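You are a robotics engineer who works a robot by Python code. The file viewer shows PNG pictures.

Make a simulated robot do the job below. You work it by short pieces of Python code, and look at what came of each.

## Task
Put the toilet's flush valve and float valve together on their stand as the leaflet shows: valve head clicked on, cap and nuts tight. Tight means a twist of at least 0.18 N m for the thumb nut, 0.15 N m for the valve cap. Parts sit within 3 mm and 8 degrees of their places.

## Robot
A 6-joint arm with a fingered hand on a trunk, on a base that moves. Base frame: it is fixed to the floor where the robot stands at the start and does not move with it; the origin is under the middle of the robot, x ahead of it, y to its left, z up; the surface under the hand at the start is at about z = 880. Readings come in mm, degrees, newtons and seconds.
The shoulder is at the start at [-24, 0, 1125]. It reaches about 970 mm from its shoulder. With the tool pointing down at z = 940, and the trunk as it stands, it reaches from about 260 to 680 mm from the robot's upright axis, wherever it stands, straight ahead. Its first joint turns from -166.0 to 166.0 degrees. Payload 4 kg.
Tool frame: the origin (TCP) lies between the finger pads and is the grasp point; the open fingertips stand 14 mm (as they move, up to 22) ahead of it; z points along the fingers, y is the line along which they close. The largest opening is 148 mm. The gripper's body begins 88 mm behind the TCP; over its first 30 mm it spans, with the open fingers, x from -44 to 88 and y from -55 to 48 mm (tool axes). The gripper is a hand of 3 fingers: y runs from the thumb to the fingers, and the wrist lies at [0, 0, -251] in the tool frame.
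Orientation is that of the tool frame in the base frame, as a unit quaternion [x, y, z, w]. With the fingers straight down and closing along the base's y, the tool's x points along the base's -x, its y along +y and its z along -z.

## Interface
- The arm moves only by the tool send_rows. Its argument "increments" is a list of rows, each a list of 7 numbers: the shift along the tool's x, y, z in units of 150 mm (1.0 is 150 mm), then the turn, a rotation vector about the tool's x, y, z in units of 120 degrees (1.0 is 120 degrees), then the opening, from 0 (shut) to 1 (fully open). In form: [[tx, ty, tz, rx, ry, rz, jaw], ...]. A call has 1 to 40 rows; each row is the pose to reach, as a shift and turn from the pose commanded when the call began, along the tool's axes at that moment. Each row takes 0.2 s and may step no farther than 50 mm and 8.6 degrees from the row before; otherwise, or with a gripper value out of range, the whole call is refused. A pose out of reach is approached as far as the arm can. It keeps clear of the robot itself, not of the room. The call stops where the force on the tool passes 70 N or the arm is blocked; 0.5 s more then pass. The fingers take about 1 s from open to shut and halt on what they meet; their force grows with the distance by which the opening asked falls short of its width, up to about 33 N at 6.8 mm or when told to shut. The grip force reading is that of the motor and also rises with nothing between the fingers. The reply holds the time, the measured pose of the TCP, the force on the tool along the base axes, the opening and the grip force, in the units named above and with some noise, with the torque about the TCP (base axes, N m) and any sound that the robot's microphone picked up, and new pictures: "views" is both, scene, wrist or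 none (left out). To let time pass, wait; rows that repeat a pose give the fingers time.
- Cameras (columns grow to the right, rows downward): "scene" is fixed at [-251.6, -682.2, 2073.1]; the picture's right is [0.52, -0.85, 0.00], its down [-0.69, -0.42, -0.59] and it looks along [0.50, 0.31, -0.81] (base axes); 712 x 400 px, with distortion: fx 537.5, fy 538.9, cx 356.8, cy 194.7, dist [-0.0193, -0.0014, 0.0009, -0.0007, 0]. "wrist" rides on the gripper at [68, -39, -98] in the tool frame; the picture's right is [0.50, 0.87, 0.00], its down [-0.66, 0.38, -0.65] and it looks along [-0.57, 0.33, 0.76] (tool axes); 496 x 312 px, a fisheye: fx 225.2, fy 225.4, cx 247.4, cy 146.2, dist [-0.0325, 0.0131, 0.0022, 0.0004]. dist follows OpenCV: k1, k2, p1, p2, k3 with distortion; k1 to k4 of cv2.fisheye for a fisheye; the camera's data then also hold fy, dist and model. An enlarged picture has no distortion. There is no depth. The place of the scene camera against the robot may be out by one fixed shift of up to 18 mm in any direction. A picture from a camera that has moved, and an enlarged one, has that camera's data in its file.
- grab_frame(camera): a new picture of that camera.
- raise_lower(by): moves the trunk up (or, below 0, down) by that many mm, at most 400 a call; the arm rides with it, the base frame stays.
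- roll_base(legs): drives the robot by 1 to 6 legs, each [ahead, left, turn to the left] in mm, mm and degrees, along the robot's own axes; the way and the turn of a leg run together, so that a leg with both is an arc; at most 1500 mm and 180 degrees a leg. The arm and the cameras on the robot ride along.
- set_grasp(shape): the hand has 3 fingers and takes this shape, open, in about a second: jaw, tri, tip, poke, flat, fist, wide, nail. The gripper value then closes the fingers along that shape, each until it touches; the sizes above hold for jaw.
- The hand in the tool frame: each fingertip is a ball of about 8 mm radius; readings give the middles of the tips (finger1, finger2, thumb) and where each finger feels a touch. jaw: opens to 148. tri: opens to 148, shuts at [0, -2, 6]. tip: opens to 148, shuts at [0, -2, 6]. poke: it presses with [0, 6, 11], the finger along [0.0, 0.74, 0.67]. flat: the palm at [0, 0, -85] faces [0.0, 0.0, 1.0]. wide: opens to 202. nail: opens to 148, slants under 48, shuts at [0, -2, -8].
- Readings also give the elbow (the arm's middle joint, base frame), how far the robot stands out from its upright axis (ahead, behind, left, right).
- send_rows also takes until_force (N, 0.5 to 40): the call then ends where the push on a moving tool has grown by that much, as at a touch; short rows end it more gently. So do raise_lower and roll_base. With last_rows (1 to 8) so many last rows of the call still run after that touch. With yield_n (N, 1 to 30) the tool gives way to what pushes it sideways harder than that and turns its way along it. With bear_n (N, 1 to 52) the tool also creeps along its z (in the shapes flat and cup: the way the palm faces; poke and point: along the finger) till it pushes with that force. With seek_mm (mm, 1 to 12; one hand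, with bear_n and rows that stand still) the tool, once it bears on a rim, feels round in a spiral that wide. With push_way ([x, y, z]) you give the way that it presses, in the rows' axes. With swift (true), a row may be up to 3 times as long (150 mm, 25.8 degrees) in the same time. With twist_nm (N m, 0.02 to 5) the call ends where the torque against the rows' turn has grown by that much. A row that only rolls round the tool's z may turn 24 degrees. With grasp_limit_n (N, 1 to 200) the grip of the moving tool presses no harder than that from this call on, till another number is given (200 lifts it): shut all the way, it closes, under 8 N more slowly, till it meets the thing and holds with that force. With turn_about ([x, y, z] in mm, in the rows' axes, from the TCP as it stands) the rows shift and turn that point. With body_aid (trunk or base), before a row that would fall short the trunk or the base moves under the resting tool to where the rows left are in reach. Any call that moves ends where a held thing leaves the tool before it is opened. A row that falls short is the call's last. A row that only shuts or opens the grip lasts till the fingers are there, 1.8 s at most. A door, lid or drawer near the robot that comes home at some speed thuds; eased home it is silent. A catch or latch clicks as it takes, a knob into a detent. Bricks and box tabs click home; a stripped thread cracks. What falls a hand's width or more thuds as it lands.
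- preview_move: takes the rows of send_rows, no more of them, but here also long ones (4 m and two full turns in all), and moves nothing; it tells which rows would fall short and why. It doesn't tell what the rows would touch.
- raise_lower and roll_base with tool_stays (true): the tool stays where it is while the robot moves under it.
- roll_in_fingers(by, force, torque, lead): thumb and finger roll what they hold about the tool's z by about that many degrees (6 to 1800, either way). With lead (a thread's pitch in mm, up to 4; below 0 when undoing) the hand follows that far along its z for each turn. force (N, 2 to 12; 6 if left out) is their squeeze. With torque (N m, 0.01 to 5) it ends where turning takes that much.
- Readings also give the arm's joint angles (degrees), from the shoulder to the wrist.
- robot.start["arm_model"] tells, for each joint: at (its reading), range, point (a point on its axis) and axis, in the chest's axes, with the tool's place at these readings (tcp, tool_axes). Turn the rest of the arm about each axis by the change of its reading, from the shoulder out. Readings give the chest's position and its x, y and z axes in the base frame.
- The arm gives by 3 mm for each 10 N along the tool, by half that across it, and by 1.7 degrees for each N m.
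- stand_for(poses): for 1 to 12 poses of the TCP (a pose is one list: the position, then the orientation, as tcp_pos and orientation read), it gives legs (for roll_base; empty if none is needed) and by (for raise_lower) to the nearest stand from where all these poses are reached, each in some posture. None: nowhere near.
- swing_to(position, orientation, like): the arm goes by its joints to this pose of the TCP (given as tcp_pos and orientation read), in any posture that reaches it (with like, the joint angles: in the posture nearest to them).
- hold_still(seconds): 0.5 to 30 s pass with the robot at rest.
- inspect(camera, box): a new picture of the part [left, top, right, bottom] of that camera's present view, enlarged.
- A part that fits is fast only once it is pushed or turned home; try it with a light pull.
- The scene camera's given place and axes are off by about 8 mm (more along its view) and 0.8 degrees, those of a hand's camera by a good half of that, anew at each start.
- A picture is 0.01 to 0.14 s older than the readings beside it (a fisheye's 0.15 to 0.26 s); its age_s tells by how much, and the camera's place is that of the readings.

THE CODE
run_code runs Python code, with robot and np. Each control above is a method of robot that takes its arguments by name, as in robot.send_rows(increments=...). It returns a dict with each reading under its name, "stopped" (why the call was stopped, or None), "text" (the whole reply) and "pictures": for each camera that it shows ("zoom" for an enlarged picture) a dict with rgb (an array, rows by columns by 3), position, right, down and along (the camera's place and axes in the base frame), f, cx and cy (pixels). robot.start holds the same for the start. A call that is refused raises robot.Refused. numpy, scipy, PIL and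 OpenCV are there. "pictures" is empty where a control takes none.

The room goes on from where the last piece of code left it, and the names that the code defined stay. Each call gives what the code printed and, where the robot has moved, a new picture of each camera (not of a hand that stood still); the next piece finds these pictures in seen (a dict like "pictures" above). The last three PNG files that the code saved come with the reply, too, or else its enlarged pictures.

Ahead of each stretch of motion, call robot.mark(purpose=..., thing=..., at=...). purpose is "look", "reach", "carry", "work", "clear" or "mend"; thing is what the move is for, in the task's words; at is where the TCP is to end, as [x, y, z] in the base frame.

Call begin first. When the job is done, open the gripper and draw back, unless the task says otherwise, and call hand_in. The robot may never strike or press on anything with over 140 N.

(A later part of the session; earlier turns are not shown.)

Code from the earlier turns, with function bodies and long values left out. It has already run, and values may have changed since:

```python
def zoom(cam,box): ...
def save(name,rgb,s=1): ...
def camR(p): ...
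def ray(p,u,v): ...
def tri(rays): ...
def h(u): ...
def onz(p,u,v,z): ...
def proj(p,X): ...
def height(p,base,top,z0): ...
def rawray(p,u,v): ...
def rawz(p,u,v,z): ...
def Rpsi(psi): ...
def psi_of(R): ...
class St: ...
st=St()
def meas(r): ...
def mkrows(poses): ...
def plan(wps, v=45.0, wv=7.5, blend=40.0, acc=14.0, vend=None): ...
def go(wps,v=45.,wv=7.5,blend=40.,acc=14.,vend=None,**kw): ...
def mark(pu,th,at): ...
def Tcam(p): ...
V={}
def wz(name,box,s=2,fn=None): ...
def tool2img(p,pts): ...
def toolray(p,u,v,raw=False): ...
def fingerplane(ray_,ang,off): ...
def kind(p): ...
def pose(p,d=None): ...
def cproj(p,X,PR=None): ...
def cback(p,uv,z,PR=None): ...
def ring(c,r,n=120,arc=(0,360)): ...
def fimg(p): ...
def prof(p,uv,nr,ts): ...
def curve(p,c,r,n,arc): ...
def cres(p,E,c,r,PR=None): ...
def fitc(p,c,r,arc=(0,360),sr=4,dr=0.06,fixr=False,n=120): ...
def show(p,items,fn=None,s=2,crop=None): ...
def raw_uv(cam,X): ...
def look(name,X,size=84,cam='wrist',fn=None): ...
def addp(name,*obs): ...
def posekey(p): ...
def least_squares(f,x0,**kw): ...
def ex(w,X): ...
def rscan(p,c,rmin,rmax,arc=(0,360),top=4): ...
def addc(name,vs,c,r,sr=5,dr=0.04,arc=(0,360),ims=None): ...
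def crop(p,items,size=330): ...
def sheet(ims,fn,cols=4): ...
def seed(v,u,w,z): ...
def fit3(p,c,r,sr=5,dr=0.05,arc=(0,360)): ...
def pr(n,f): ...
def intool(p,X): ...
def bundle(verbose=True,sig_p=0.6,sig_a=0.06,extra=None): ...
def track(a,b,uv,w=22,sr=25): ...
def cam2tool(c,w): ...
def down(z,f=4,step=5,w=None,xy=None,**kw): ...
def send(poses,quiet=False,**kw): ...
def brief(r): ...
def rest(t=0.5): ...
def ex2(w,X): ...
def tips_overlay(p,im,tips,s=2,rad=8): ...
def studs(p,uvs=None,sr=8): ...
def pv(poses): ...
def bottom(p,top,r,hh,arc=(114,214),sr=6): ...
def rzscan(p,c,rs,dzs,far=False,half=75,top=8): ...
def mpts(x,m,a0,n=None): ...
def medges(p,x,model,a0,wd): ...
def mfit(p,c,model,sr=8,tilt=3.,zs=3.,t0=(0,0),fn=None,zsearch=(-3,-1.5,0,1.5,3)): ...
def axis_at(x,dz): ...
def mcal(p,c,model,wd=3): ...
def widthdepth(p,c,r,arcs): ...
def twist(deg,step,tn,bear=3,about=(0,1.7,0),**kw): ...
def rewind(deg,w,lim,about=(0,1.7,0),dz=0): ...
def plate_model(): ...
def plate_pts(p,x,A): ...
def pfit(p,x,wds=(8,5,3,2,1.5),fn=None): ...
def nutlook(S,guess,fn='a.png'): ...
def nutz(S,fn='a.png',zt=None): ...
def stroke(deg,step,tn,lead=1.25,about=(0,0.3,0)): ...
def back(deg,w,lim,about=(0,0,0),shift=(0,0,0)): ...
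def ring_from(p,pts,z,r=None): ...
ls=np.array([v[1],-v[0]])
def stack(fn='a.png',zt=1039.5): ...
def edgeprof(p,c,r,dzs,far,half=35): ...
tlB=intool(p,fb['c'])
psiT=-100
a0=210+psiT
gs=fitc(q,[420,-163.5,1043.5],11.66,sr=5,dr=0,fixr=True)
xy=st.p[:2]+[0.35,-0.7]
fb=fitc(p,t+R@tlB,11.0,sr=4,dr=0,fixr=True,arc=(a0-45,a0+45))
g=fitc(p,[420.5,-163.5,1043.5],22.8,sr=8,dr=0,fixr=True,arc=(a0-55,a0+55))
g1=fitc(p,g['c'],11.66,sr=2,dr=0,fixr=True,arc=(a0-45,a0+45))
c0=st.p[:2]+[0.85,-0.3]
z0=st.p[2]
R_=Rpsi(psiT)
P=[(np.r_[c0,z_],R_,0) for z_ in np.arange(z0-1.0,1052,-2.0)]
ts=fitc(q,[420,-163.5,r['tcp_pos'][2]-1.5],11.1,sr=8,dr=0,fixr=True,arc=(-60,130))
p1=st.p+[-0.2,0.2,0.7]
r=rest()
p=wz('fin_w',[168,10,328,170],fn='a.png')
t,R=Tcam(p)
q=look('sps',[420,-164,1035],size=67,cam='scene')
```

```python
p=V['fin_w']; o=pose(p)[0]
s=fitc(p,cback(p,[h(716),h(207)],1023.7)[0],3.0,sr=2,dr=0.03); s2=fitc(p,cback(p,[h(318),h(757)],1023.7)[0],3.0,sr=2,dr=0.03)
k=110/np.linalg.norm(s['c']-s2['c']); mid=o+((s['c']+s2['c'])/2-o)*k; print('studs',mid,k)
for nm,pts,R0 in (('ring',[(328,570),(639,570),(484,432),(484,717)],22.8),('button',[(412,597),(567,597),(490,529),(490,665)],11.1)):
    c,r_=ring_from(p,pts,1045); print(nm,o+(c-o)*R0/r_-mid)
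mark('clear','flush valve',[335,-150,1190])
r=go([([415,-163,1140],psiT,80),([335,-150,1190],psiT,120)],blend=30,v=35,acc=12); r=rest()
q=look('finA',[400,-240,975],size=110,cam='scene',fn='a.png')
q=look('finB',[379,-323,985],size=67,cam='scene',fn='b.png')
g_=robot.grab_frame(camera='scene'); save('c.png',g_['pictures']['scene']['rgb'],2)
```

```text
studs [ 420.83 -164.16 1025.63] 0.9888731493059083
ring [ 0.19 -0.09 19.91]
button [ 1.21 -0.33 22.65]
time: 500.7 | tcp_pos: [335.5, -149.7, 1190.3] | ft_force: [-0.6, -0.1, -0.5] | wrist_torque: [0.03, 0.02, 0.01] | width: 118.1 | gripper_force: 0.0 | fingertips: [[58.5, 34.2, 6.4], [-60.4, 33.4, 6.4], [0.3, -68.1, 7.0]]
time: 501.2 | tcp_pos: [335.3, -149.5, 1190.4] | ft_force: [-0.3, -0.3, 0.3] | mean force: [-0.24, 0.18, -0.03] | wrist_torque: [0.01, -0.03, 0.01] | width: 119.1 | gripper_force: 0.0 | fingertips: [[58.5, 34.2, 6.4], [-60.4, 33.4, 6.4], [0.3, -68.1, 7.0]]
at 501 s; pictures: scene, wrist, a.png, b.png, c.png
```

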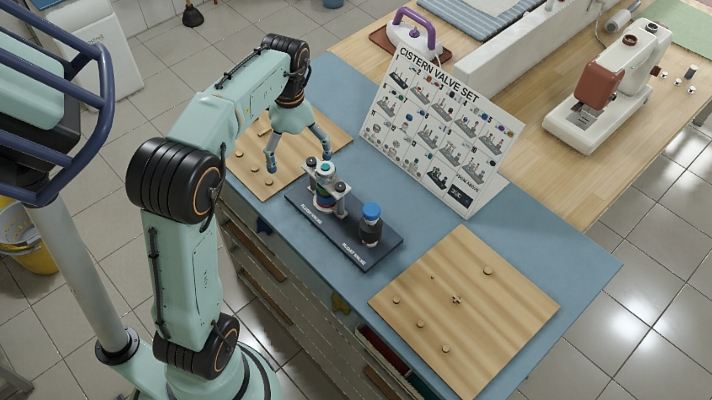

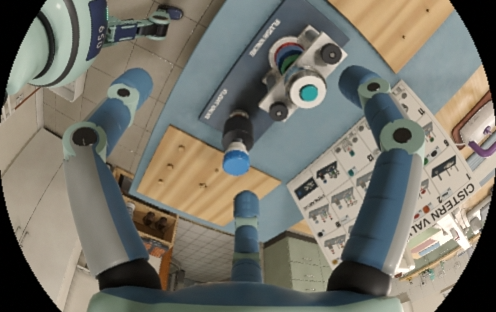

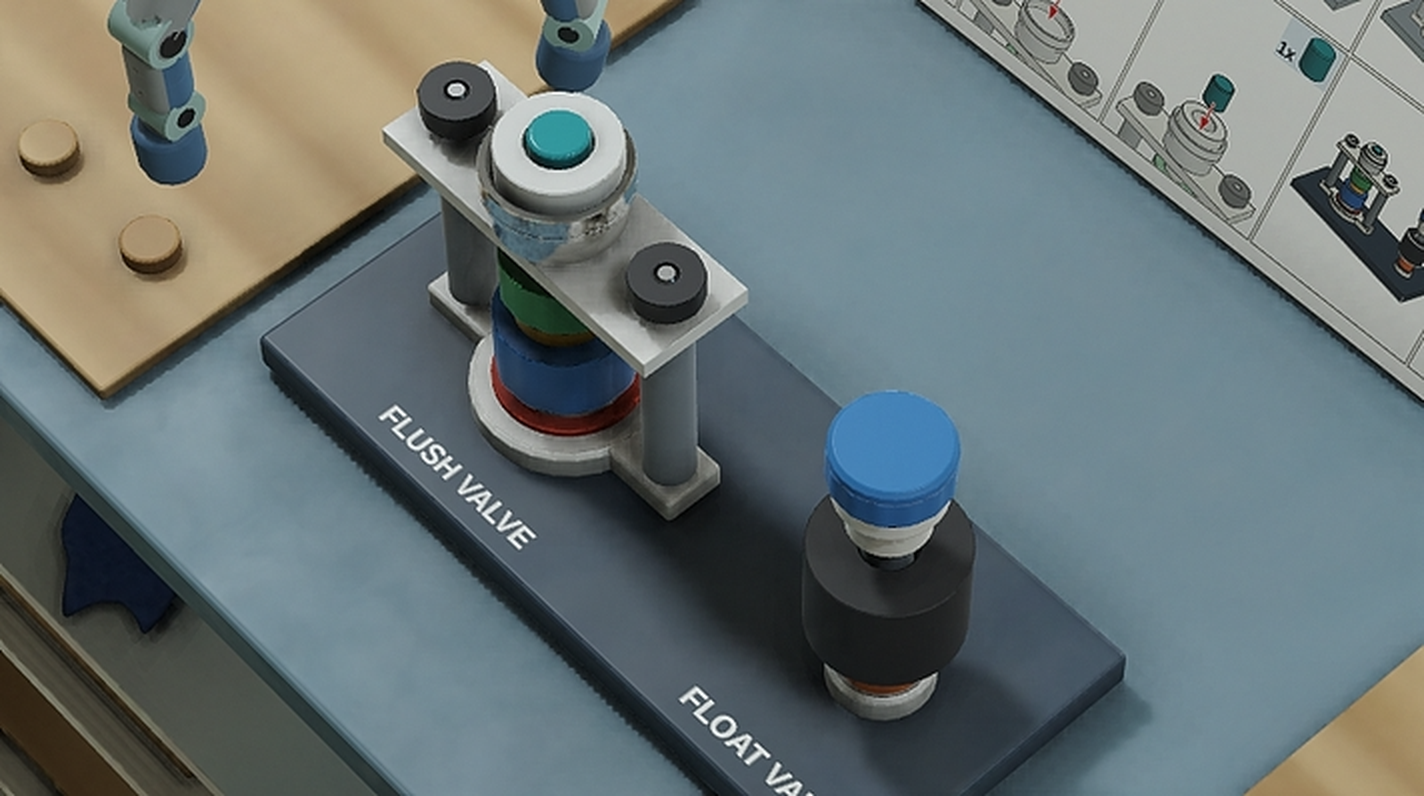

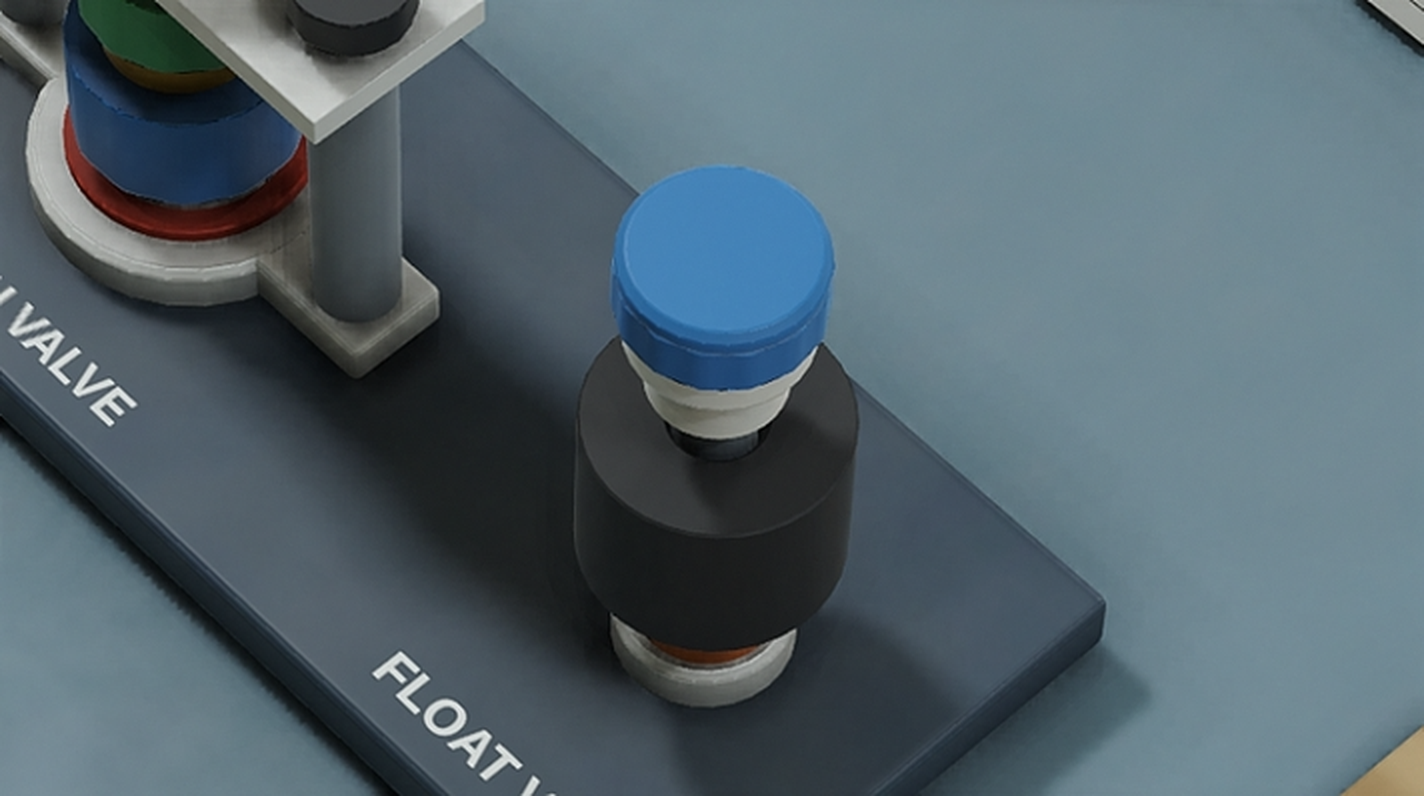

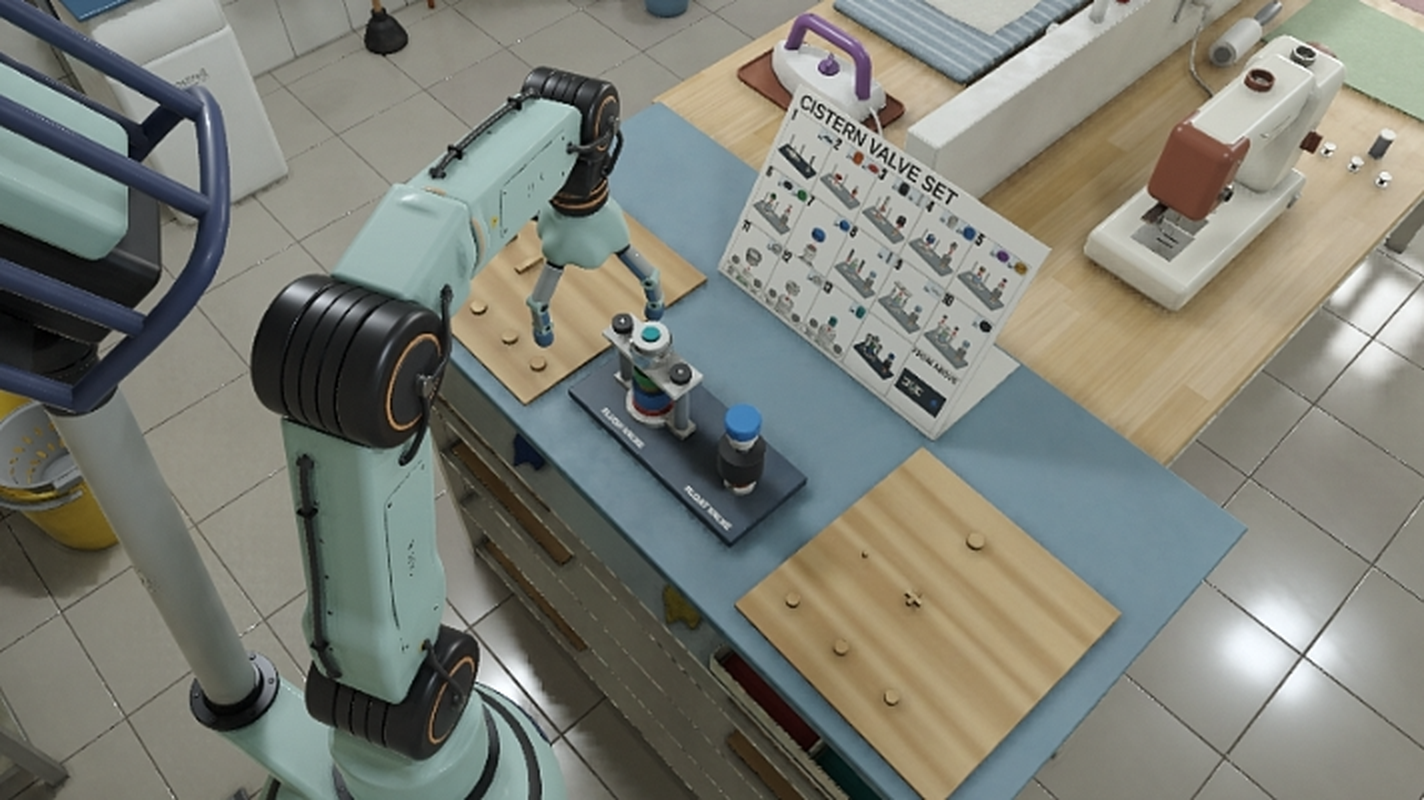

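```python
known={'time','tcp_pos','orientation','ft_force','mean force','wrist_torque','width','gripper_force','shape','fingertips','touch','joint angles','elbow','trunk travel left (down, up)','robot x, y, heading','stands out','chest position','chest axes'}
for x in st.log:
    for l in x['text'].split('\n'):
        k=l.split(':')[0]
        if k not in known and not l.startswith(('stopped in row','joints allow')): print(x['time'],l)
print('max force',max(np.linalg.norm(x['ft_force']) for x in st.log))
print([(x['time'],x['stopped']) for x in st.log if x['stopped'] and 'asked' not in str(x['stopped'])])
```

```text
80.2 heard: snap
339.1 fingers rolled: 540.0
339.1 strokes: 5
max force 24.544449474372
[(130.6, 'stopped in row 14: the held thing left the tool; the commanded pose is now the measured one')]
at 501 s; pictures: none, as the robot has not moved
```

Request:
hand_in()

```text
Handed in.
```

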